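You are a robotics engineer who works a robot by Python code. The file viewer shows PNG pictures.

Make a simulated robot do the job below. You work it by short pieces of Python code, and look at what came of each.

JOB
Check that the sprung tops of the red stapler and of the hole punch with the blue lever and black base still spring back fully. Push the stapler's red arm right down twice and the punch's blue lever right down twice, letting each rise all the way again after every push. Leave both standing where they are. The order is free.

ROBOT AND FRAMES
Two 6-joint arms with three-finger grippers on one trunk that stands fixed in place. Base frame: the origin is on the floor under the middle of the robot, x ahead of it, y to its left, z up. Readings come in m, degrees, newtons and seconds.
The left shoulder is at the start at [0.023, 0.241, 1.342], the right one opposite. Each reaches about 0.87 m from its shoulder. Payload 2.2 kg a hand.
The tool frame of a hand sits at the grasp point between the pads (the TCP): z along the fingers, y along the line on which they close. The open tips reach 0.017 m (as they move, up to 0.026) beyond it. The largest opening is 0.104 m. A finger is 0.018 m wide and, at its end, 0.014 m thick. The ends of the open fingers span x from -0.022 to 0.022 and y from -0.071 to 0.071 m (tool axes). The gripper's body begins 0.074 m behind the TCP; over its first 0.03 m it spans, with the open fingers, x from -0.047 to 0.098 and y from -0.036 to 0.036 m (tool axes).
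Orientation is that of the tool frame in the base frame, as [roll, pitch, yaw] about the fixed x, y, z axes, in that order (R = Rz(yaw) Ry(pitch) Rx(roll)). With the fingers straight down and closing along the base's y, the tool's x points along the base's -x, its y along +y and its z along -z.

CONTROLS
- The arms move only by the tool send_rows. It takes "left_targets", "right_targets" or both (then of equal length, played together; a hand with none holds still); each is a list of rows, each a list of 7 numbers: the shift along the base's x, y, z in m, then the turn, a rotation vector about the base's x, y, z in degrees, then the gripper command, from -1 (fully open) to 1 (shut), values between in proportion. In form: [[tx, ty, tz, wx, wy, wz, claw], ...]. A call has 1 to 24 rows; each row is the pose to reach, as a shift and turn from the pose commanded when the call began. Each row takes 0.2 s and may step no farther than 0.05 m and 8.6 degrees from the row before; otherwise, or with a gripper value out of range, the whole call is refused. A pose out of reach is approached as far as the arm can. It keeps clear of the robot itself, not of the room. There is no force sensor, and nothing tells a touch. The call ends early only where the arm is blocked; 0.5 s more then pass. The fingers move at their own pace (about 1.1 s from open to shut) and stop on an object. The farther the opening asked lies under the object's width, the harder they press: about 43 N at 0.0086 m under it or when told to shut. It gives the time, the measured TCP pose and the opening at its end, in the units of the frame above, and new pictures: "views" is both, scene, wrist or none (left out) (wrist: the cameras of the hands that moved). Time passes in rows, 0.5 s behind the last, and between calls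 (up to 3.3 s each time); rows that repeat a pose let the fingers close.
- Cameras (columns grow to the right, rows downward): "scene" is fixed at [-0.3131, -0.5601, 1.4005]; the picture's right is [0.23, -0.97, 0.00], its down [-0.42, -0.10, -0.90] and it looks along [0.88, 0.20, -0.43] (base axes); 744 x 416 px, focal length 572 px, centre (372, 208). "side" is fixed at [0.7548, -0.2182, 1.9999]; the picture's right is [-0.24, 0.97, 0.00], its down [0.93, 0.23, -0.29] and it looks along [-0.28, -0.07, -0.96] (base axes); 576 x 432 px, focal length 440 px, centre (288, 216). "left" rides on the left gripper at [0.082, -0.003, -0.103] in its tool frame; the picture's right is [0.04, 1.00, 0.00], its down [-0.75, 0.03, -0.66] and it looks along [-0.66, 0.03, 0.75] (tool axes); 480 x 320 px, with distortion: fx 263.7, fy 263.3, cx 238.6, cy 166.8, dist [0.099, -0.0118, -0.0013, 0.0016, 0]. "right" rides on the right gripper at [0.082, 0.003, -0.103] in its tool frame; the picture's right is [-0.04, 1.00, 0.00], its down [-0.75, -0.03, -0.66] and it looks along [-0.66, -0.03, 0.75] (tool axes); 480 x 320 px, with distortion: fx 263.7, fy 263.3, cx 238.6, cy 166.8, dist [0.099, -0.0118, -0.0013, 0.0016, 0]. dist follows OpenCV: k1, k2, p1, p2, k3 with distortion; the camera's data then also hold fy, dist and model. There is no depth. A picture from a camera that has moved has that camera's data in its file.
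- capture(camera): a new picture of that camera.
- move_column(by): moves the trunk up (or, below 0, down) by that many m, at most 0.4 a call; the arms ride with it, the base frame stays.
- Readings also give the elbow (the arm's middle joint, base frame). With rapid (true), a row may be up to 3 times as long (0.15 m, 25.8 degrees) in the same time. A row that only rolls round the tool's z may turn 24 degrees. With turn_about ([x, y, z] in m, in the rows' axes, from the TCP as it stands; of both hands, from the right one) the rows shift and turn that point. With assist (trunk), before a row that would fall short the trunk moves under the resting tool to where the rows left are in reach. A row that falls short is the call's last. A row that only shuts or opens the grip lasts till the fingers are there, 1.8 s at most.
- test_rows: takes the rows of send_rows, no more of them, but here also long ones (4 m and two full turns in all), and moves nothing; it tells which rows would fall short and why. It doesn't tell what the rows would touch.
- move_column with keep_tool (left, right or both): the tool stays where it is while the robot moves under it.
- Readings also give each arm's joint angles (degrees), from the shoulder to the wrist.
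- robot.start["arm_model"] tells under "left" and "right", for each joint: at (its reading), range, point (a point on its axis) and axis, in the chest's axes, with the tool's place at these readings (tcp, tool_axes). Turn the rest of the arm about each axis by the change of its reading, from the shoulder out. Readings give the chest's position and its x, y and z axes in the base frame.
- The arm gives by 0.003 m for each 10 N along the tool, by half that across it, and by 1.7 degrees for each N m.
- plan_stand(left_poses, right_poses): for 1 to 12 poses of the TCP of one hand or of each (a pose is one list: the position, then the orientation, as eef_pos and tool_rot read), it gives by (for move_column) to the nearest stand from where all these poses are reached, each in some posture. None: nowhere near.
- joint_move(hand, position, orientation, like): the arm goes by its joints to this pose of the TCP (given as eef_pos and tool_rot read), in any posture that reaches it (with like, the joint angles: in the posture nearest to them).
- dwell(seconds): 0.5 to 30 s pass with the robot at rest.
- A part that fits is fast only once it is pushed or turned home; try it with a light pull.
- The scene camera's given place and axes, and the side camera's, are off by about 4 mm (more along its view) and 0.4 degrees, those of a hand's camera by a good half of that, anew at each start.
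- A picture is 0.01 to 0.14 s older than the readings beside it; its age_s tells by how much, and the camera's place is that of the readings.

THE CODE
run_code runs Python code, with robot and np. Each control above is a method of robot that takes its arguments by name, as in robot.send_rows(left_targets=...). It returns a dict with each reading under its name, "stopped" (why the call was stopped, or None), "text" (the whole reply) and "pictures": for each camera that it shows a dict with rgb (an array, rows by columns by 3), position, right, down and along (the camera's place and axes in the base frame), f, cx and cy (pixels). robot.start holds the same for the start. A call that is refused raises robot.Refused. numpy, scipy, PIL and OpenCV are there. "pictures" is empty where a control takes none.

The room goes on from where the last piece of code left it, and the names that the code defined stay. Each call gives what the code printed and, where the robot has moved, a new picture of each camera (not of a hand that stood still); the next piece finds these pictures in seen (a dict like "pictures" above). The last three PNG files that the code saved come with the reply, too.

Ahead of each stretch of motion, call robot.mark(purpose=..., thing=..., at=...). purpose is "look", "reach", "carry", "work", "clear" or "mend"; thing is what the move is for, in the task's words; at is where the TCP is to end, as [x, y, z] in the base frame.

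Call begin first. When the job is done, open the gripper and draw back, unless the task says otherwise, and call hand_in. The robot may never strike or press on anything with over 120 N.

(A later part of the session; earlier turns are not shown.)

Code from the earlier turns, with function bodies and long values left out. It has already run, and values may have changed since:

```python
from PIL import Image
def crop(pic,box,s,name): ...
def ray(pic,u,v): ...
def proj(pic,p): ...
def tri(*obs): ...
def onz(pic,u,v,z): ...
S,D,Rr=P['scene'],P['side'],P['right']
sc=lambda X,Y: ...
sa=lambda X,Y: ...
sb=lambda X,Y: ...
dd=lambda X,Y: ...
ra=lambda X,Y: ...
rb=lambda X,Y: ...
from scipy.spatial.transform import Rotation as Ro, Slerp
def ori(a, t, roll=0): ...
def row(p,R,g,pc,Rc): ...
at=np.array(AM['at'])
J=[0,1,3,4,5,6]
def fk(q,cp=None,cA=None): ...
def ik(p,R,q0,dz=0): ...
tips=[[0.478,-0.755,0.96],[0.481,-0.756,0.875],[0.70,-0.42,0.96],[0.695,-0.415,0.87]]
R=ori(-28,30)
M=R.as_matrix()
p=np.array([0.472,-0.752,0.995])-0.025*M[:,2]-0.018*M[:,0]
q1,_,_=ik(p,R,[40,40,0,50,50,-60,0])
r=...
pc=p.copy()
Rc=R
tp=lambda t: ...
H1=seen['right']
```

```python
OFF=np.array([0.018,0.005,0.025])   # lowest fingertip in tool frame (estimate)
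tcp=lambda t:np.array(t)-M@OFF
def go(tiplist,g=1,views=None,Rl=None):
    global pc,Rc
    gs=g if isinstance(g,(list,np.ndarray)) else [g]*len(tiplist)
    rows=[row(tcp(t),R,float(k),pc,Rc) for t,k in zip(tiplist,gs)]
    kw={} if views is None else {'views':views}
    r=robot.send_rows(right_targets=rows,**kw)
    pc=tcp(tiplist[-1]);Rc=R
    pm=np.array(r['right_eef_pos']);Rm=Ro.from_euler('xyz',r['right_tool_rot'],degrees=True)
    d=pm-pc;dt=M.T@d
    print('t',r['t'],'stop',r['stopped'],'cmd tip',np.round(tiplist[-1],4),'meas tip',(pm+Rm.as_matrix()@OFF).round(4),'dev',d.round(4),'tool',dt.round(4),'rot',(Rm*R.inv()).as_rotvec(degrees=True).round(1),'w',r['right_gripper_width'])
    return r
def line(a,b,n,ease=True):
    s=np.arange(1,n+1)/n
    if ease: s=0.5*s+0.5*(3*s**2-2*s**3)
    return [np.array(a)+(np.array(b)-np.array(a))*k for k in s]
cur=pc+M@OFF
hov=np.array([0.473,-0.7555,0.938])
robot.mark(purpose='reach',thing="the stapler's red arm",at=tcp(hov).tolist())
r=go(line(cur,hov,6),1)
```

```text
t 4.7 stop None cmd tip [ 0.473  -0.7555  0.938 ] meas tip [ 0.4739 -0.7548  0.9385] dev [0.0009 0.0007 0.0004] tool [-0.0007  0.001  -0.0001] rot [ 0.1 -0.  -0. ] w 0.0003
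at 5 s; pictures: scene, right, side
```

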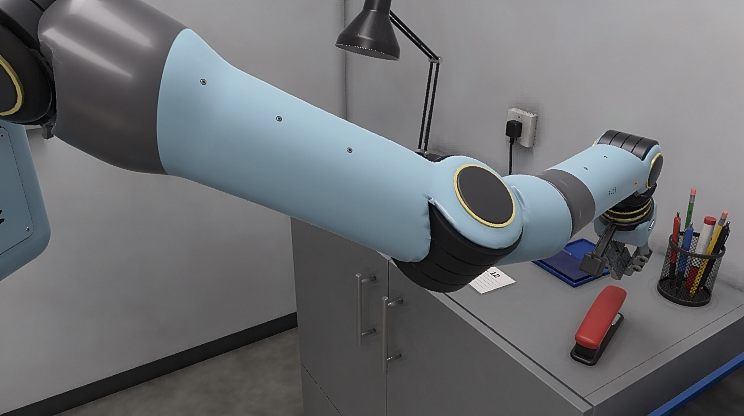

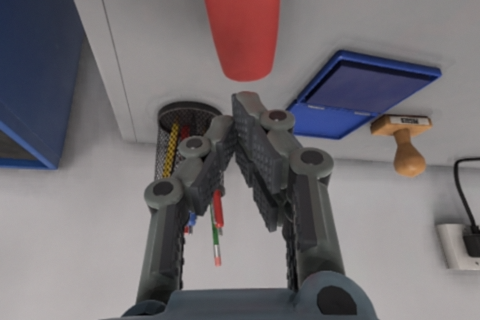

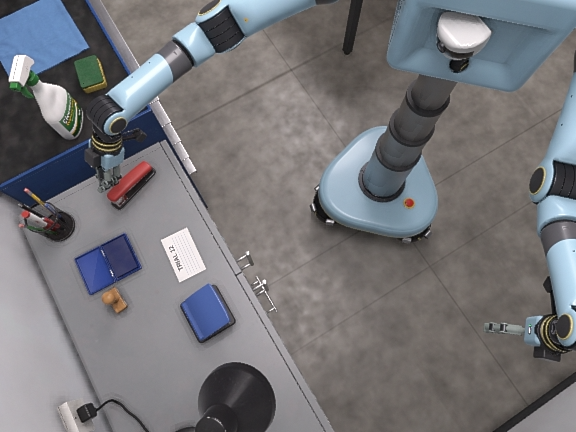

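```python
H2=seen['right'];S2=seen['scene'];D2=seen['side']
crop(H2,(190,0,310,170),6,'a.png')
crop(S2,(560,230,670,375),7,'b.png')
crop(D2,(85,150,165,215),12,'c.png')
pm=np.array(r['right_eef_pos']);Mm=Ro.from_euler('xyz',r['right_tool_rot'],degrees=True).as_matrix()
for off in [OFF,[0.022,0.007,0.02],[0.022,0.007,0.015],[0.022,0.0,0.01],[0,0,0]]:
    w=pm+Mm@np.array(off);print(off,proj(H2,w).round(1),proj(S2,w).round(1),proj(D2,w).round(1))
print(tri((H1,232,16.5),(H2,247,81)),tri((H1,232,16.5),(H2,247,81),dd(95,263)))
for z in [0.905,0.91,0.915]:
    print(z,onz(H2,247,81,z),onz(H2,205,1,z),onz(H2,280,1,z),onz(H2,217,50,z),onz(H2,276,50,z))
```

```text
[0.018 0.005 0.025] [250.9  99.5] [618.4 278.9] [110.8 187.4]
[0.022, 0.007, 0.02] [255.2  96.6] [615.9 278.7] [112.7 186. ]
[0.022, 0.007, 0.015] [255.7 101.3] [615.8 276.9] [112.8 184.7]
[0.022, 0.0, 0.01] [241.3 107. ] [620.5 276.8] [111.  181.7]
[0, 0, 0] [242.9 156.8] [626.5 261.5] [103.8 182.7]
(array([ 0.4968, -0.7699,  0.907 ]), [0.0014, 0.0014]) (array([ 0.494 , -0.7671,  0.9093]), [0.0028, 0.0002, 0.0027])
0.905 [ 0.4993 -0.7696  0.905 ] [ 0.4401 -0.7594  0.905 ] [ 0.4578 -0.7303  0.905 ] [ 0.4667 -0.7712  0.905 ] [ 0.4842 -0.7429  0.905 ]
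0.91 [ 0.4934 -0.7666  0.91  ] [ 0.4368 -0.7569  0.91  ] [ 0.4537 -0.7291  0.91  ] [ 0.4622 -0.7681  0.91  ] [ 0.4789 -0.7411  0.91  ]
0.915 [ 0.4875 -0.7636  0.915 ] [ 0.4336 -0.7543  0.915 ] [ 0.4497 -0.7278  0.915 ] [ 0.4577 -0.765   0.915 ] [ 0.4737 -0.7392  0.915 ]
at 5 s; pictures: a.png, b.png, c.png
```

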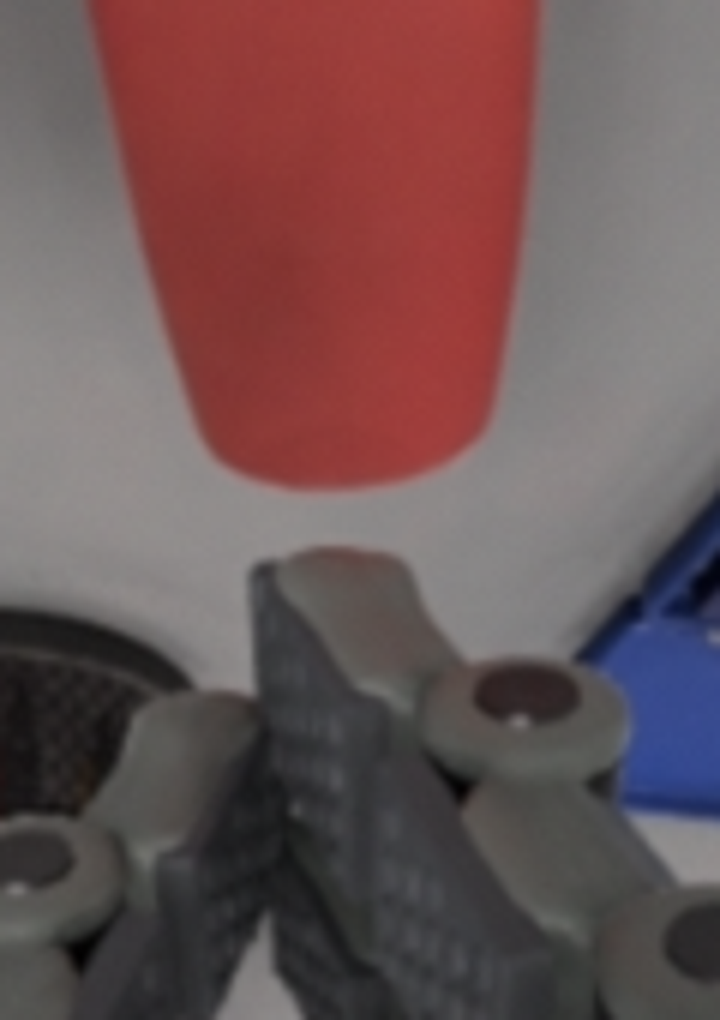

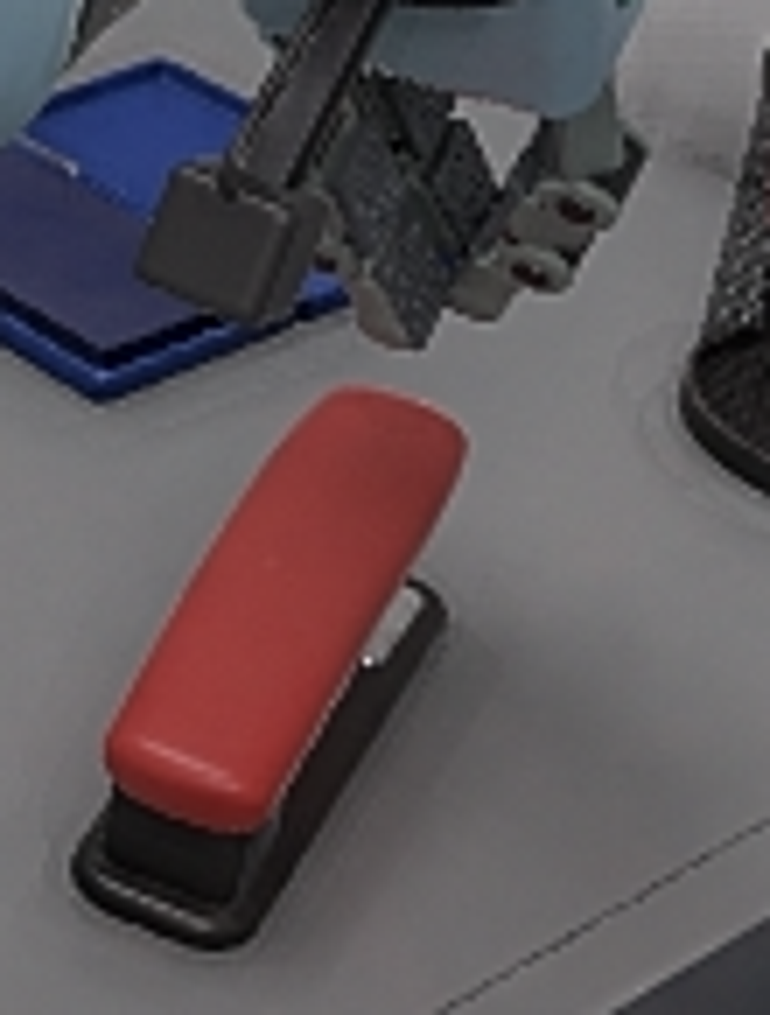

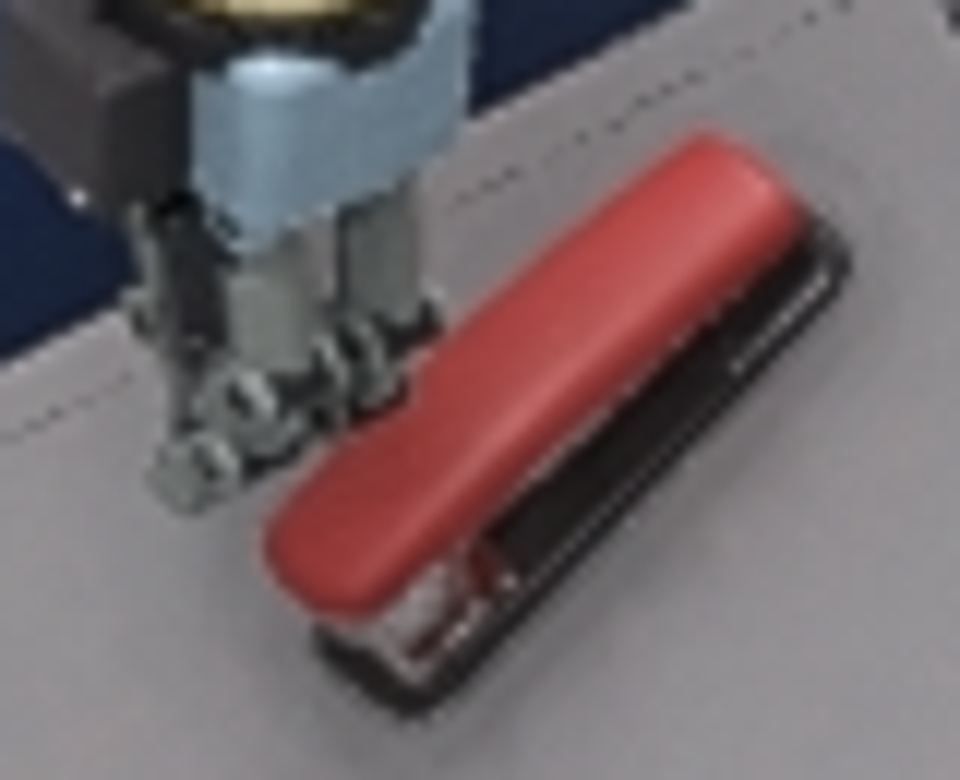

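```python
ft=tri((H2,245,91.5),(S2,617,279.7),(D2,112,185))
print(ft,Mm.T@(ft[0]-pm))
OFF=np.array([0.022,0.002,0.023])
cur=pc+M@OFF;print(cur)
us=np.array([np.cos(np.radians(-26)),np.sin(np.radians(-26)),0])
s0=np.array([0.474,-0.7568,0.914])
sp=lambda z: np.r_[(s0+us*max(0,0.914-z)*0.2)[:2],z]
path=[(cur+sp(0.922))/2,sp(0.920),sp(0.910),sp(0.900),sp(0.890)]
robot.mark(purpose='work',thing="the stapler's red arm, first push",at=tcp(path[-1]).tolist())
r=go(path,1)
```

```text
(array([ 0.4669, -0.7529,  0.9397]), [0.0017, 0.0017, 0.0006]) [0.02353487 0.00335956 0.02036623]
[ 0.46765002 -0.75605307  0.93773205]
t 6.2 stop None cmd tip [ 0.4783 -0.7589  0.89  ] meas tip [ 0.4801 -0.7606  0.8927] dev [ 0.0017 -0.0018  0.0027] tool [-0.0033 -0.0008 -0.0012] rot [ 0.1 -0.2  0. ] w 0.0003
at 6 s; pictures: scene, right, side
```

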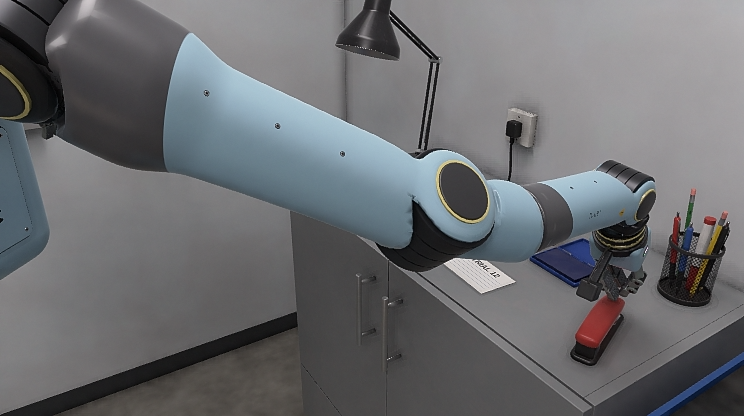

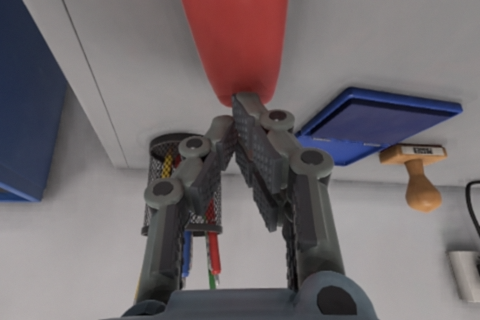

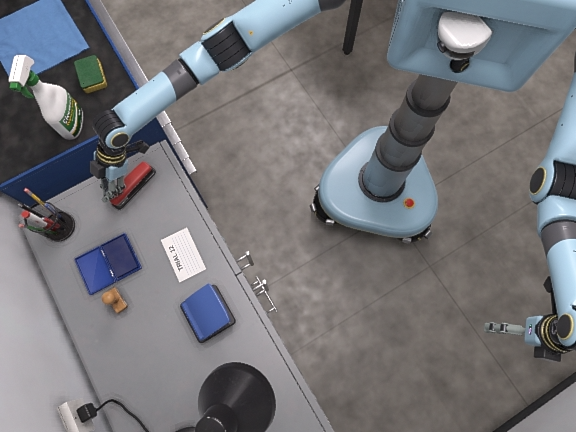

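```python
def cmp(pics,box,s,name):
    ims=[Image.fromarray(p['rgb']).crop(box) for p in pics]
    ims=[i.resize((i.width*s,i.height*s),Image.BICUBIC) for i in ims]
    o=Image.new('RGB',(sum(i.width for i in ims),ims[0].height))
    for k,i in enumerate(ims):o.paste(i,(k*i.width,0))
    o.save(name)
S3,D3,H3=seen['scene'],seen['side'],seen['right']
cmp([S,S3],(565,275,640,370),9,'a.png')
cmp([D,D3],(98,155,162,215),11,'b.png')
```

```text
at 6 s; pictures: a.png, b.png
```

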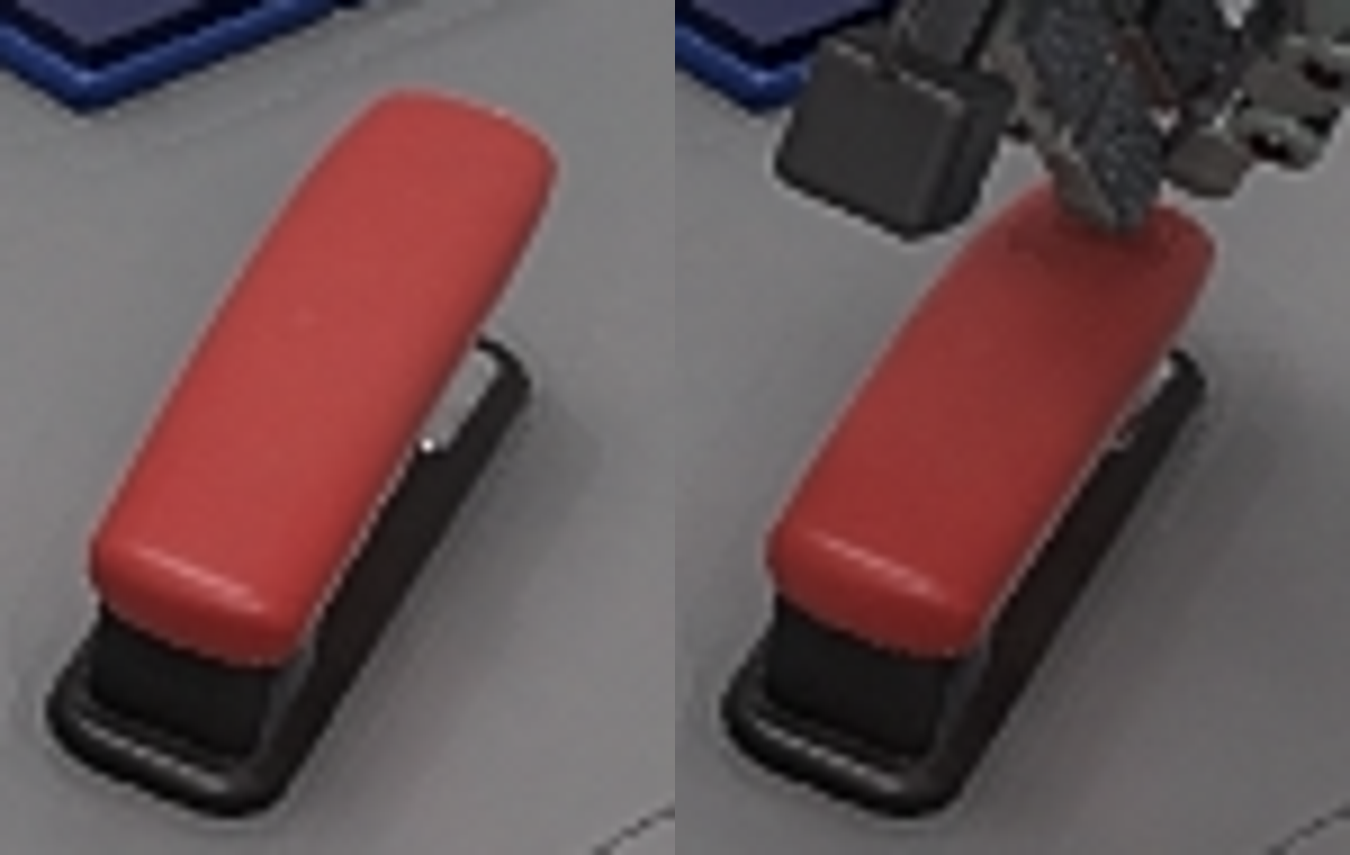

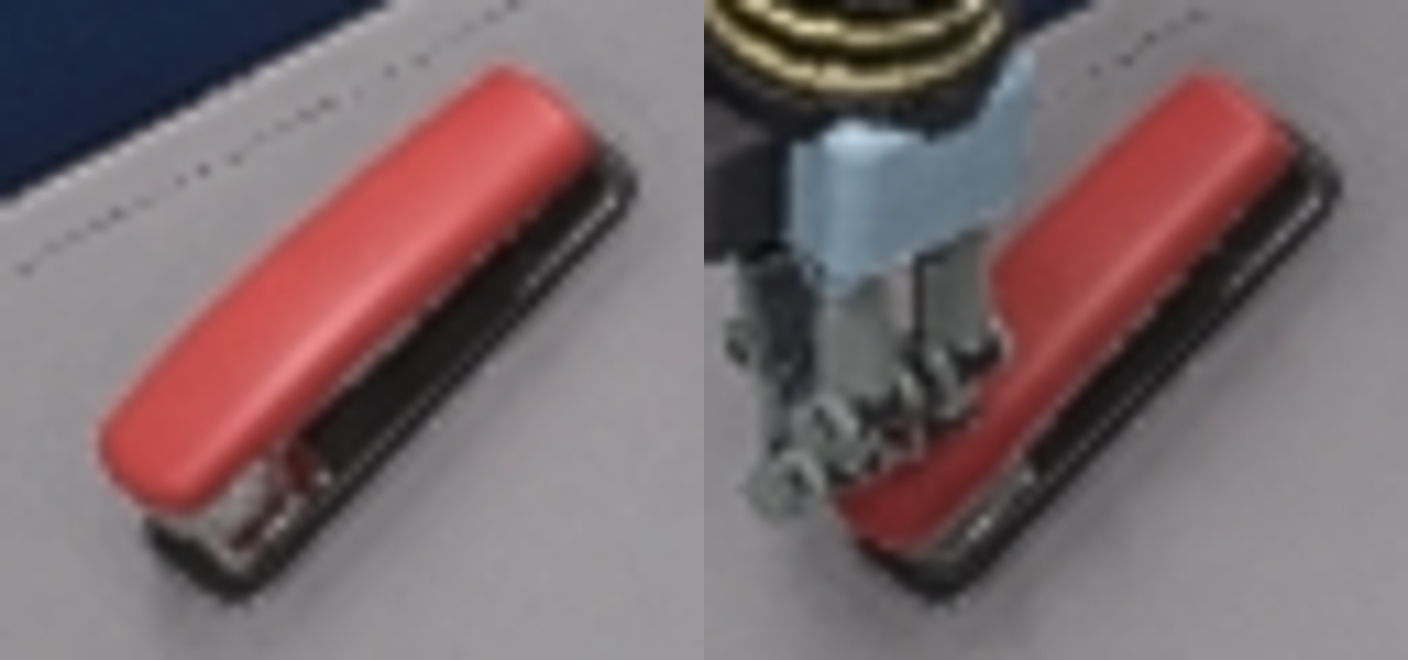

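```python
b=sp(0.890)
path=[b+[0,0,-0.005],b+[0,0,-0.010]]
robot.mark(purpose='work',thing="the stapler's red arm, first push",at=tcp(path[-1]).tolist())
r=go(path,1)
S4,D4,H4=robot.capture(camera='scene')['pictures']['scene'],robot.capture(camera='side')['pictures']['side'],robot.capture(camera='right')['pictures']['right']
cmp([S3,S4],(565,275,640,370),9,'a.png')
cmp([D3,D4],(98,155,162,215),11,'b.png')
```

```text
t 6.9 stop None cmd tip [ 0.4783 -0.7589  0.88  ] meas tip [ 0.4798 -0.7595  0.8916] dev [ 0.0014 -0.0006  0.0116] tool [-0.0071  0.0001 -0.0093] rot [-0.  -0.2 -0.1] w 0.0003
at 7 s; pictures: scene, side, a.png, b.png
```

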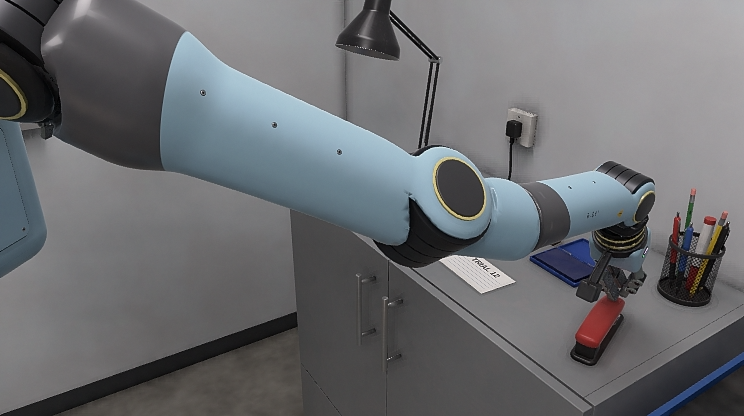

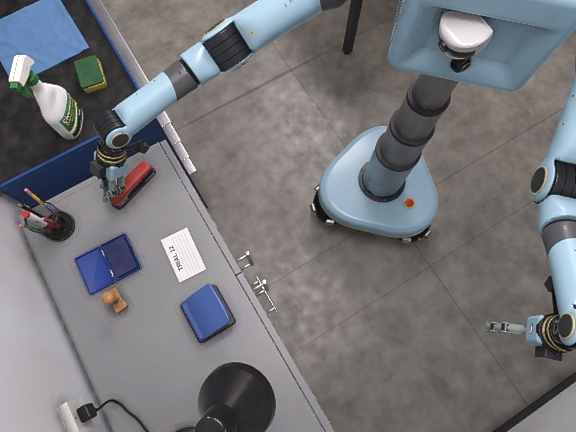

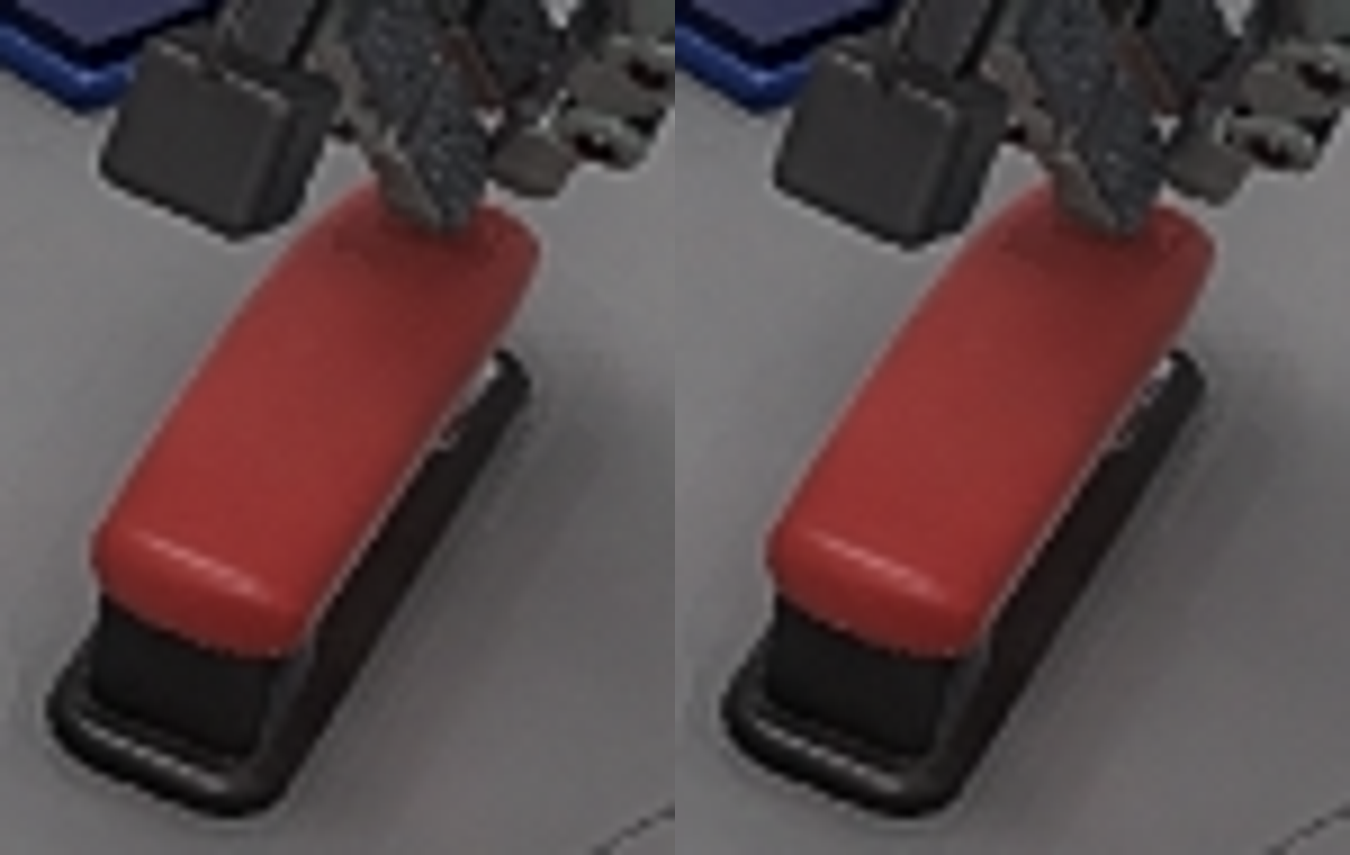

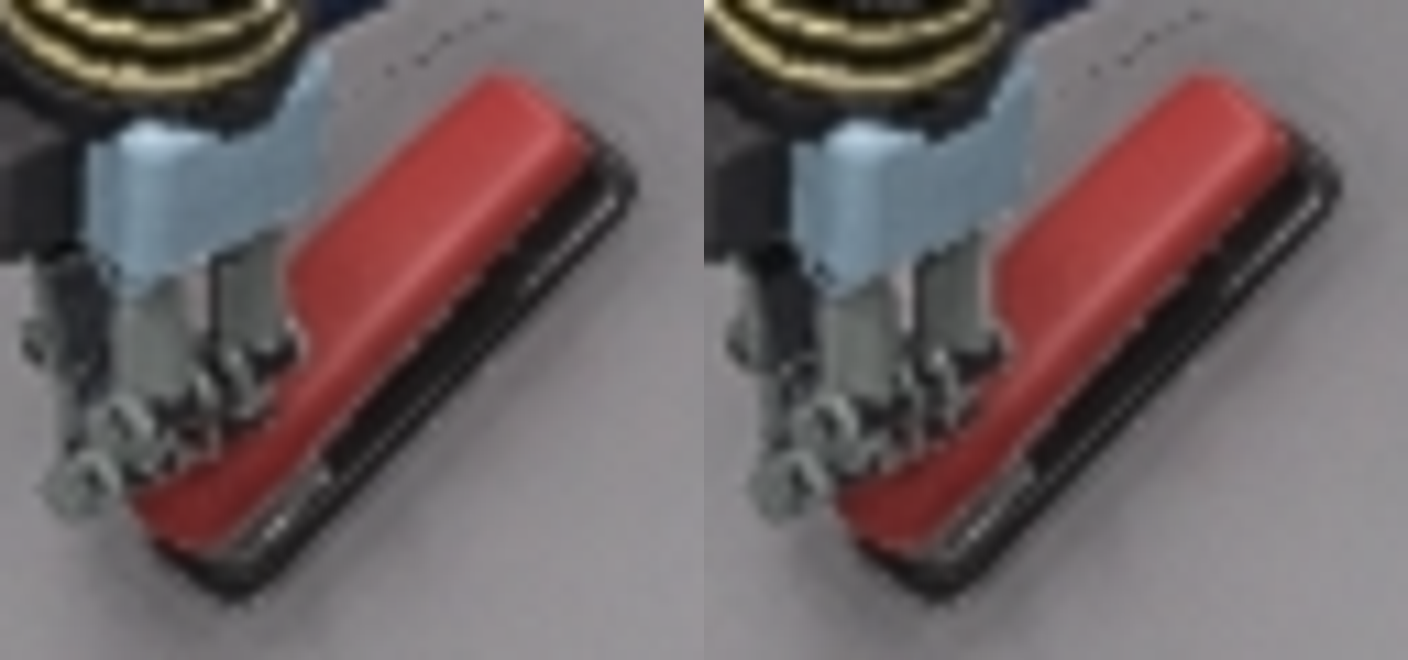

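```python
path=[sp(0.890),sp(0.904),sp(0.918),sp(0.928)]
robot.mark(purpose='work',thing="the stapler's red arm, let it rise",at=tcp(path[-1]).tolist())
r=go(path,1)
S5,D5,H5=[robot.capture(camera=c)['pictures'][c] for c in('scene','side','right')]
cmp([S,S5],(565,275,640,370),9,'a.png')
cmp([D,D5],(98,155,162,215),11,'b.png')
def redmask(p,box):
    a=p['rgb'][box[1]:box[3],box[0]:box[2]].astype(float)
    return (a[...,0]>1.6*a[...,1])&(a[...,0]>70)
for p_ in (S,S2,S4,S5):
    m=redmask(p_,(565,280,640,370));ys,xs=np.nonzero(m);print(m.sum(),ys.min()+280,xs.max()+565,ys.mean().round(2),xs.mean().round(2))
```

```text
t 8.2 stop None cmd tip [ 0.474  -0.7568  0.928 ] meas tip [ 0.4766 -0.756   0.9271] dev [ 0.0026  0.0008 -0.0009] tool [-0.0012  0.0019  0.0017] rot [ 0.1 -0.   0.1] w 0.0003
1671 285 626 36.49 34.9
1655 286 625 36.67 34.82
1320 296 623 41.81 33.42
1656 286 625 36.65 34.85
at 8 s; pictures: scene, right, side, a.png, b.png
```

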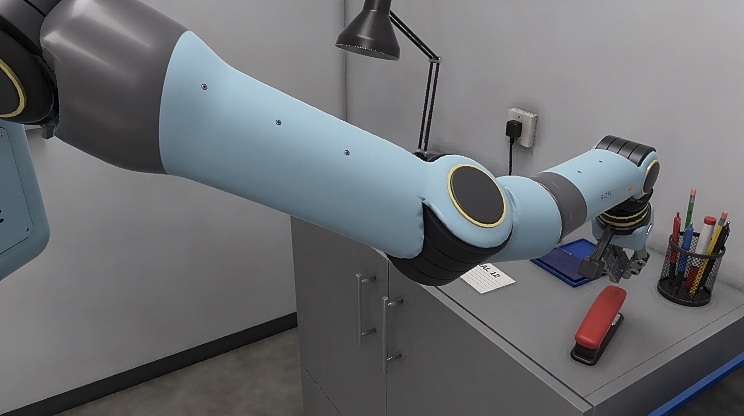

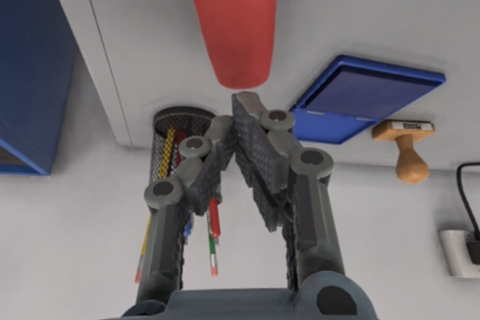

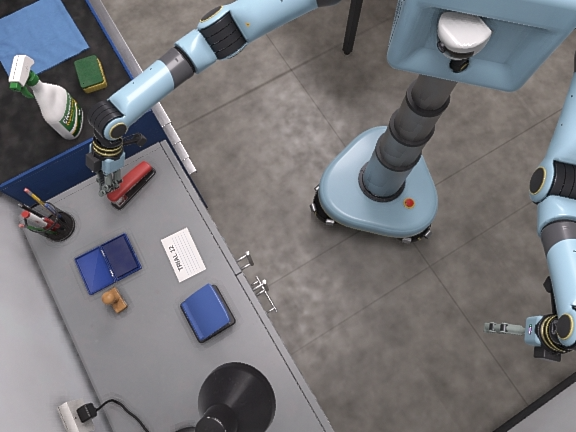

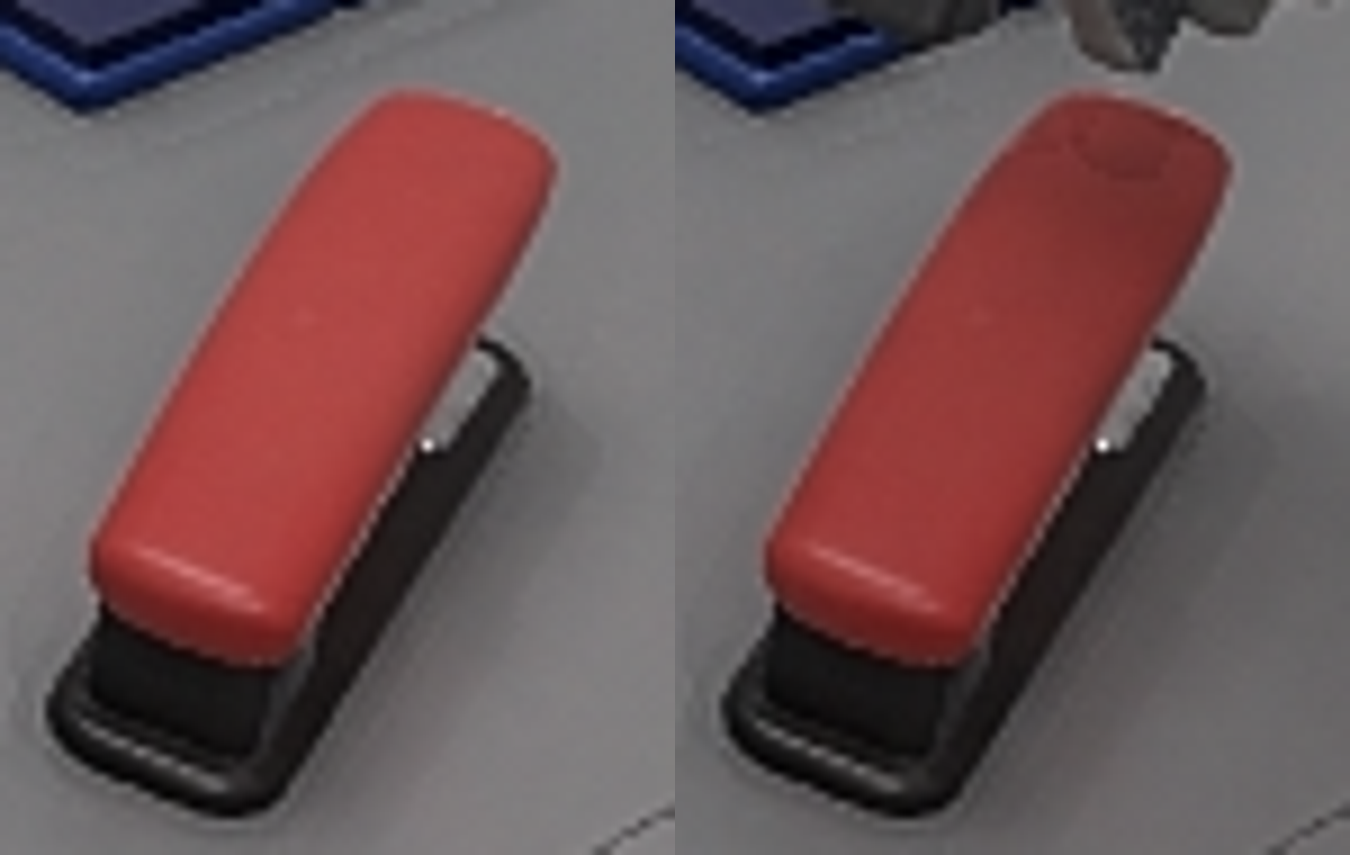

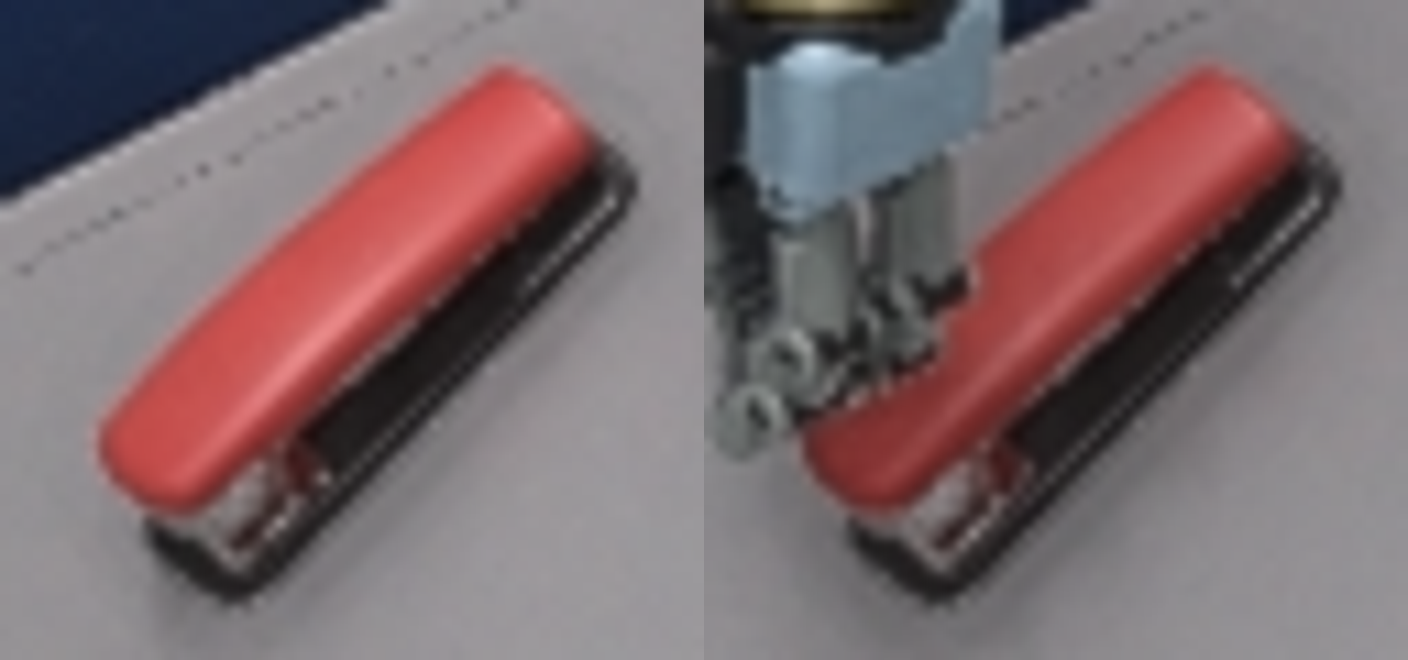

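```python
path=[sp(0.918),sp(0.906),sp(0.895),b+[0,0,-0.003],b+[0,0,-0.008]]
robot.mark(purpose='work',thing="the stapler's red arm, second push",at=tcp(path[-1]).tolist())
r=go(path,1)
S6,D6=[robot.capture(camera=c)['pictures'][c] for c in('scene','side')]
cmp([S4,S6],(565,275,640,370),9,'a.png')
m=redmask(S6,(565,280,640,370));ys,xs=np.nonzero(m);print(m.sum(),ys.min()+280,xs.max()+565,ys.mean().round(2),xs.mean().round(2))
print('stamp top',tri((S,549,208),(D,109,298)))
```

```text
t 9.5 stop None cmd tip [ 0.4783 -0.7589  0.882 ] meas tip [ 0.48   -0.7584  0.8935] dev [0.0016 0.0006 0.0116] tool [-0.0067  0.0013 -0.0095] rot [-0.1 -0.3 -0.1] w 0.0003
1322 296 623 41.78 33.47
stamp top (array([ 0.7402, -0.6684,  0.9222]), [0.0009, 0.0009])
at 9 s; pictures: scene, right, side, a.png
```

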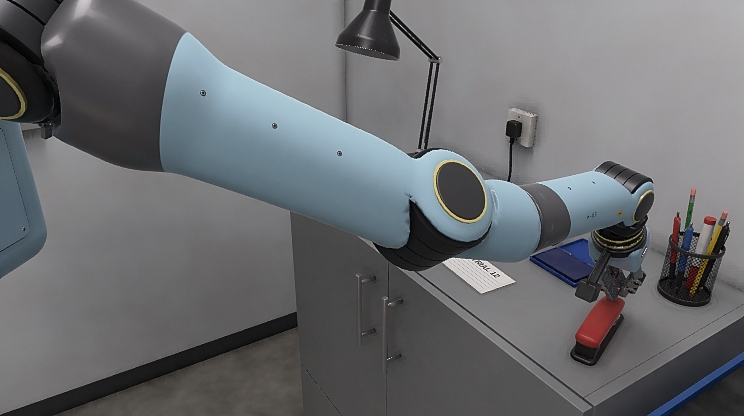

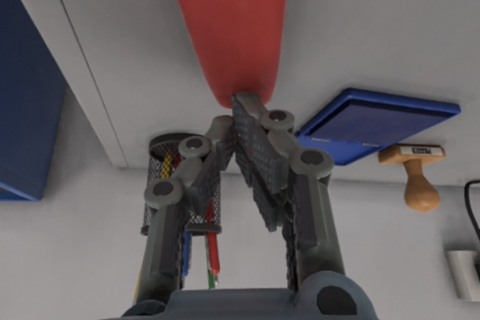

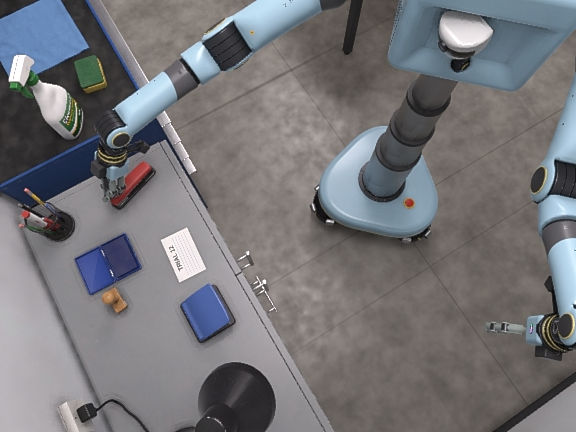

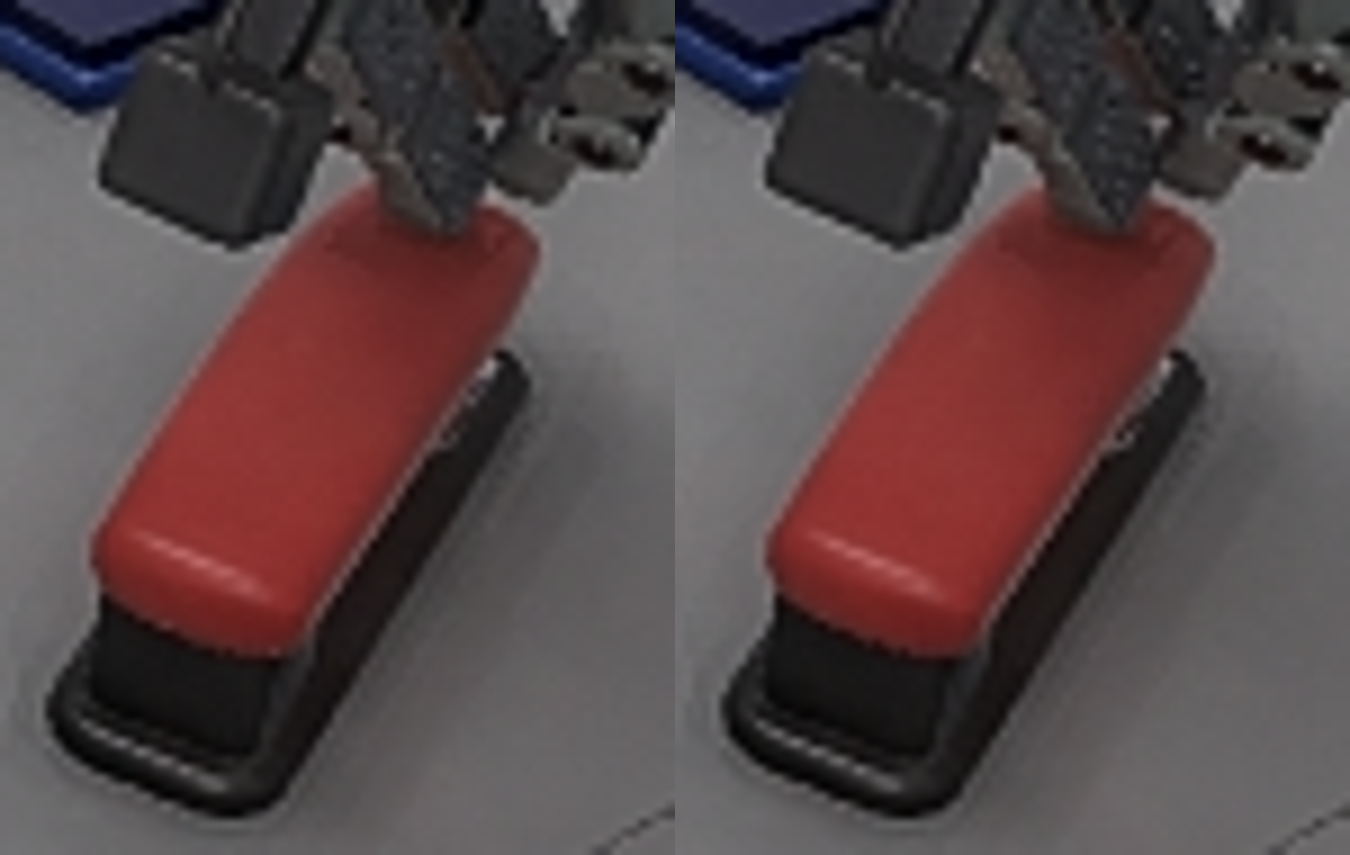

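```python
path=[sp(0.892),sp(0.906),sp(0.922),sp(0.940)]
robot.mark(purpose='clear',thing="the stapler's red arm, let it rise",at=tcp(path[-1]).tolist())
r=go(path,1)
A=path[-1];B=np.array([0.701,-0.420,0.943])
n=12;s=np.arange(1,n+1)/n;s=0.5*s+0.5*(3*s**2-2*s**3)
path=[A+(B-A)*k+[0,0,0.03*np.sin(np.pi*k)**0.7 if k<1 else 0] for k in s]
print(max(np.linalg.norm(np.diff([A]+path,axis=0),axis=1)))
t_=robot.test_rows(right_targets=[row(tcp(q),R,1,pc,Rc) for q in path])['text'];print(t_)
if 'every row' in t_:
    robot.mark(purpose='reach',thing="the punch's blue lever",at=tcp(B).tolist())
    r=go(path,1)
```

```text
t 10.8 stop None cmd tip [ 0.474  -0.7568  0.94  ] meas tip [ 0.4755 -0.7583  0.9391] dev [ 0.0016 -0.0017 -0.0009] tool [-0.0014 -0.0008  0.0019] rot [ 0.3  0.2 -0.1] w 0.0003
0.04209696156754985
every row is in reach
t 13.7 stop None cmd tip [ 0.701 -0.42   0.943] meas tip [ 0.7005 -0.4193  0.9435] dev [-0.0004  0.0006  0.0005] tool [ 0.0003  0.0003 -0.0008] rot [ 0.2  0.1 -0.2] w 0.0003
at 14 s; pictures: scene, right, side
```

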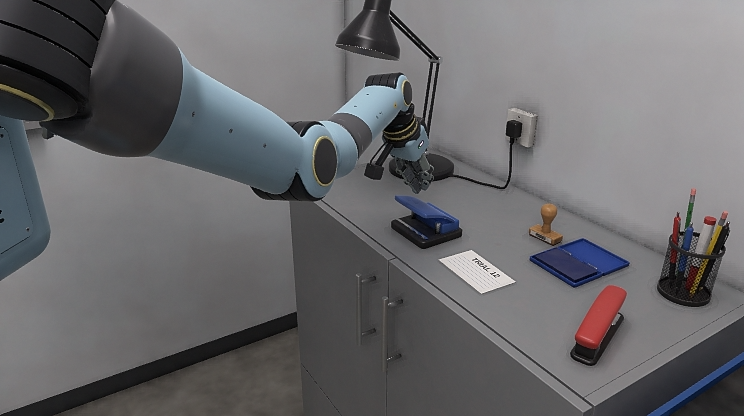

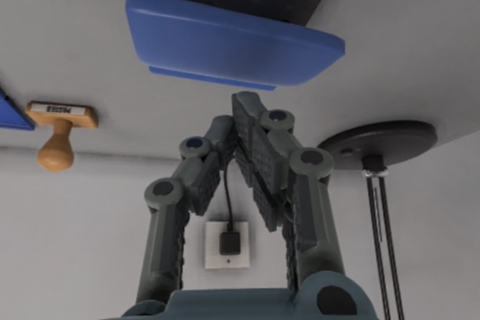

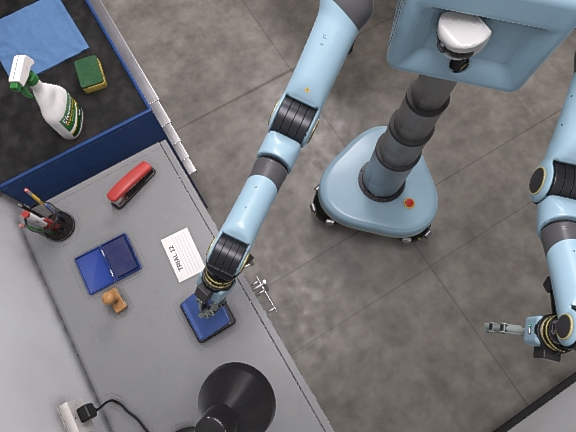

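```python
S7,D7,H7=seen['scene'],seen['side'],seen['right']
m=redmask(S7,(565,280,640,370));ys,xs=np.nonzero(m);print(m.sum(),ys.min()+280,xs.max()+565,ys.mean().round(2),xs.mean().round(2))
crop(H7,(115,0,355,130),5,'a.png')
crop(S7,(375,165,475,255),10,'b.png')
crop(D,(172,277,242,349),13,'c.png')
print('near',tri((H7,128,11),sa(447,366),ra(675,580)),tri((H7,128,11),sa(447,366),ra(675,580),dd(594,694)))
print('far',tri((H7,343,52),sa(203,208),ra(909,738)),tri((H7,343,52),sa(203,208),ra(909,738),dd(697,888)))
print('back near',tri((H7,150,71),sa(712,402),ra(500,635),dd(453,803)))
print('back far',tri((H7,274,90),sa(465,260),ra(715,764),dd(556,982)))
```

```text
1670 285 626 36.44 34.99
near (array([ 0.6501, -0.4448,  0.9237]), [0.0014, 0.0033, 0.0034]) (array([ 0.6503, -0.4442,  0.9235]), [0.0015, 0.0027, 0.004, 0.0018])
far (array([ 0.7167, -0.3731,  0.9282]), [0.0004, 0.003, 0.0032]) (array([ 0.7268, -0.3712,  0.9214]), [0.0028, 0.0036, 0.0032, 0.0027])
back near (array([ 0.7132, -0.5032,  0.8874]), [0.0018, 0.004, 0.0039, 0.0022])
back far (array([ 0.7842, -0.4312,  0.887 ]), [0.0029, 0.0034, 0.0039, 0.0035])
at 14 s; pictures: a.png, b.png, c.png
```

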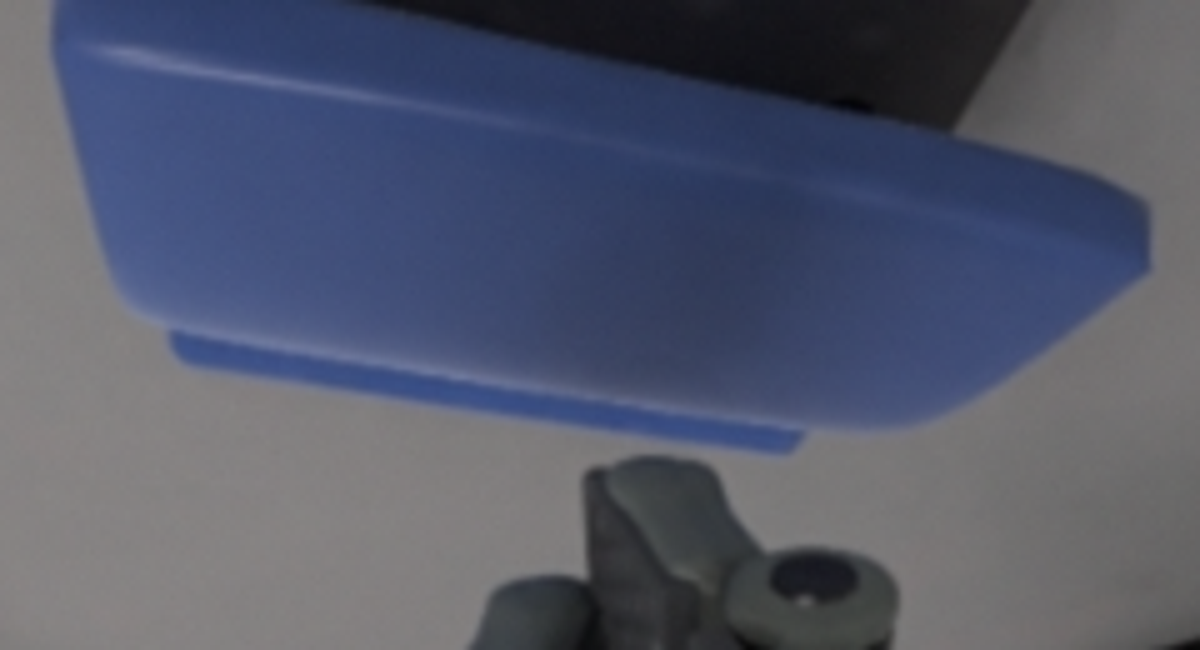

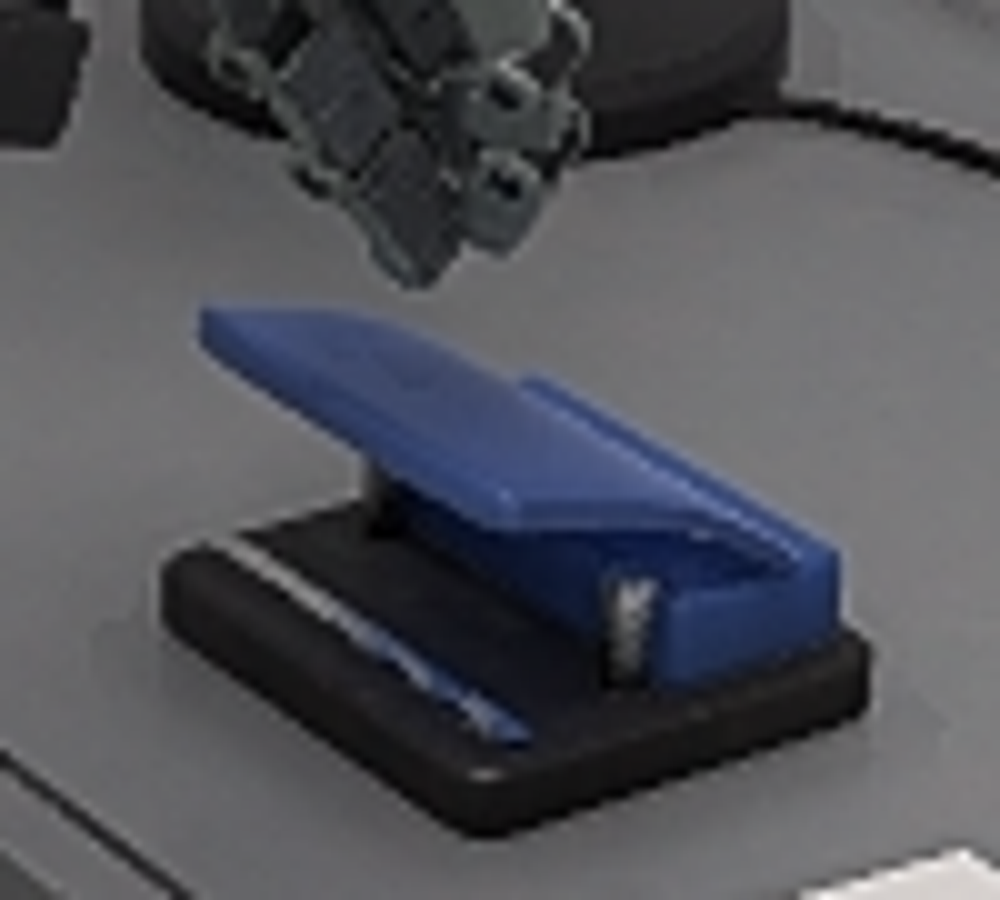

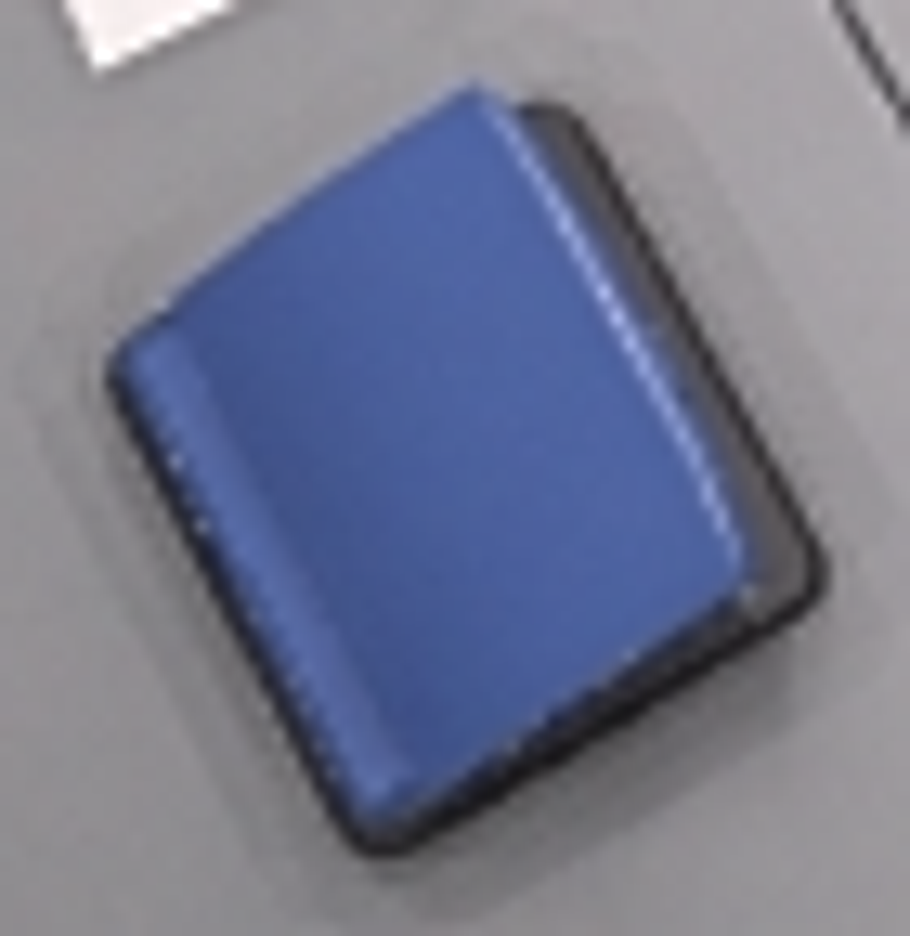

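```python
up=np.array([0.70,-0.714,0]);up/=np.linalg.norm(up)
hinge=np.array([0.7415,-0.4605,0.882]);rad=0.072
def pp(z):
    h=min(z,0.920)-hinge[2]
    return np.r_[(hinge-up*np.sqrt(rad**2-max(h,0)**2))[:2],z]
path=[pp(0.932),pp(0.920),pp(0.910),pp(0.901),pp(0.893)]
print(np.round(path,4))
robot.mark(purpose='work',thing="the punch's blue lever, first push",at=tcp(path[-1]).tolist())
r=go(path,1)
S8,D8,H8=[robot.capture(camera=c)['pictures'][c] for c in('scene','side','right')]
cmp([S7,S8],(382,180,468,255),8,'a.png')
```

```text
[[ 0.6987 -0.4168  0.932 ]
 [ 0.6987 -0.4168  0.92  ]
 [ 0.6951 -0.4131  0.91  ]
 [ 0.6929 -0.4109  0.901 ]
 [ 0.6917 -0.4097  0.893 ]]
t 15.0 stop None cmd tip [ 0.6917 -0.4097  0.893 ] meas tip [ 0.6924 -0.4103  0.9025] dev [ 0.0004 -0.0006  0.0096] tool [-0.0053 -0.0003 -0.008 ] rot [-0.1 -0.5 -0.3] w 0.0003
at 15 s; pictures: scene, right, side, a.png
```

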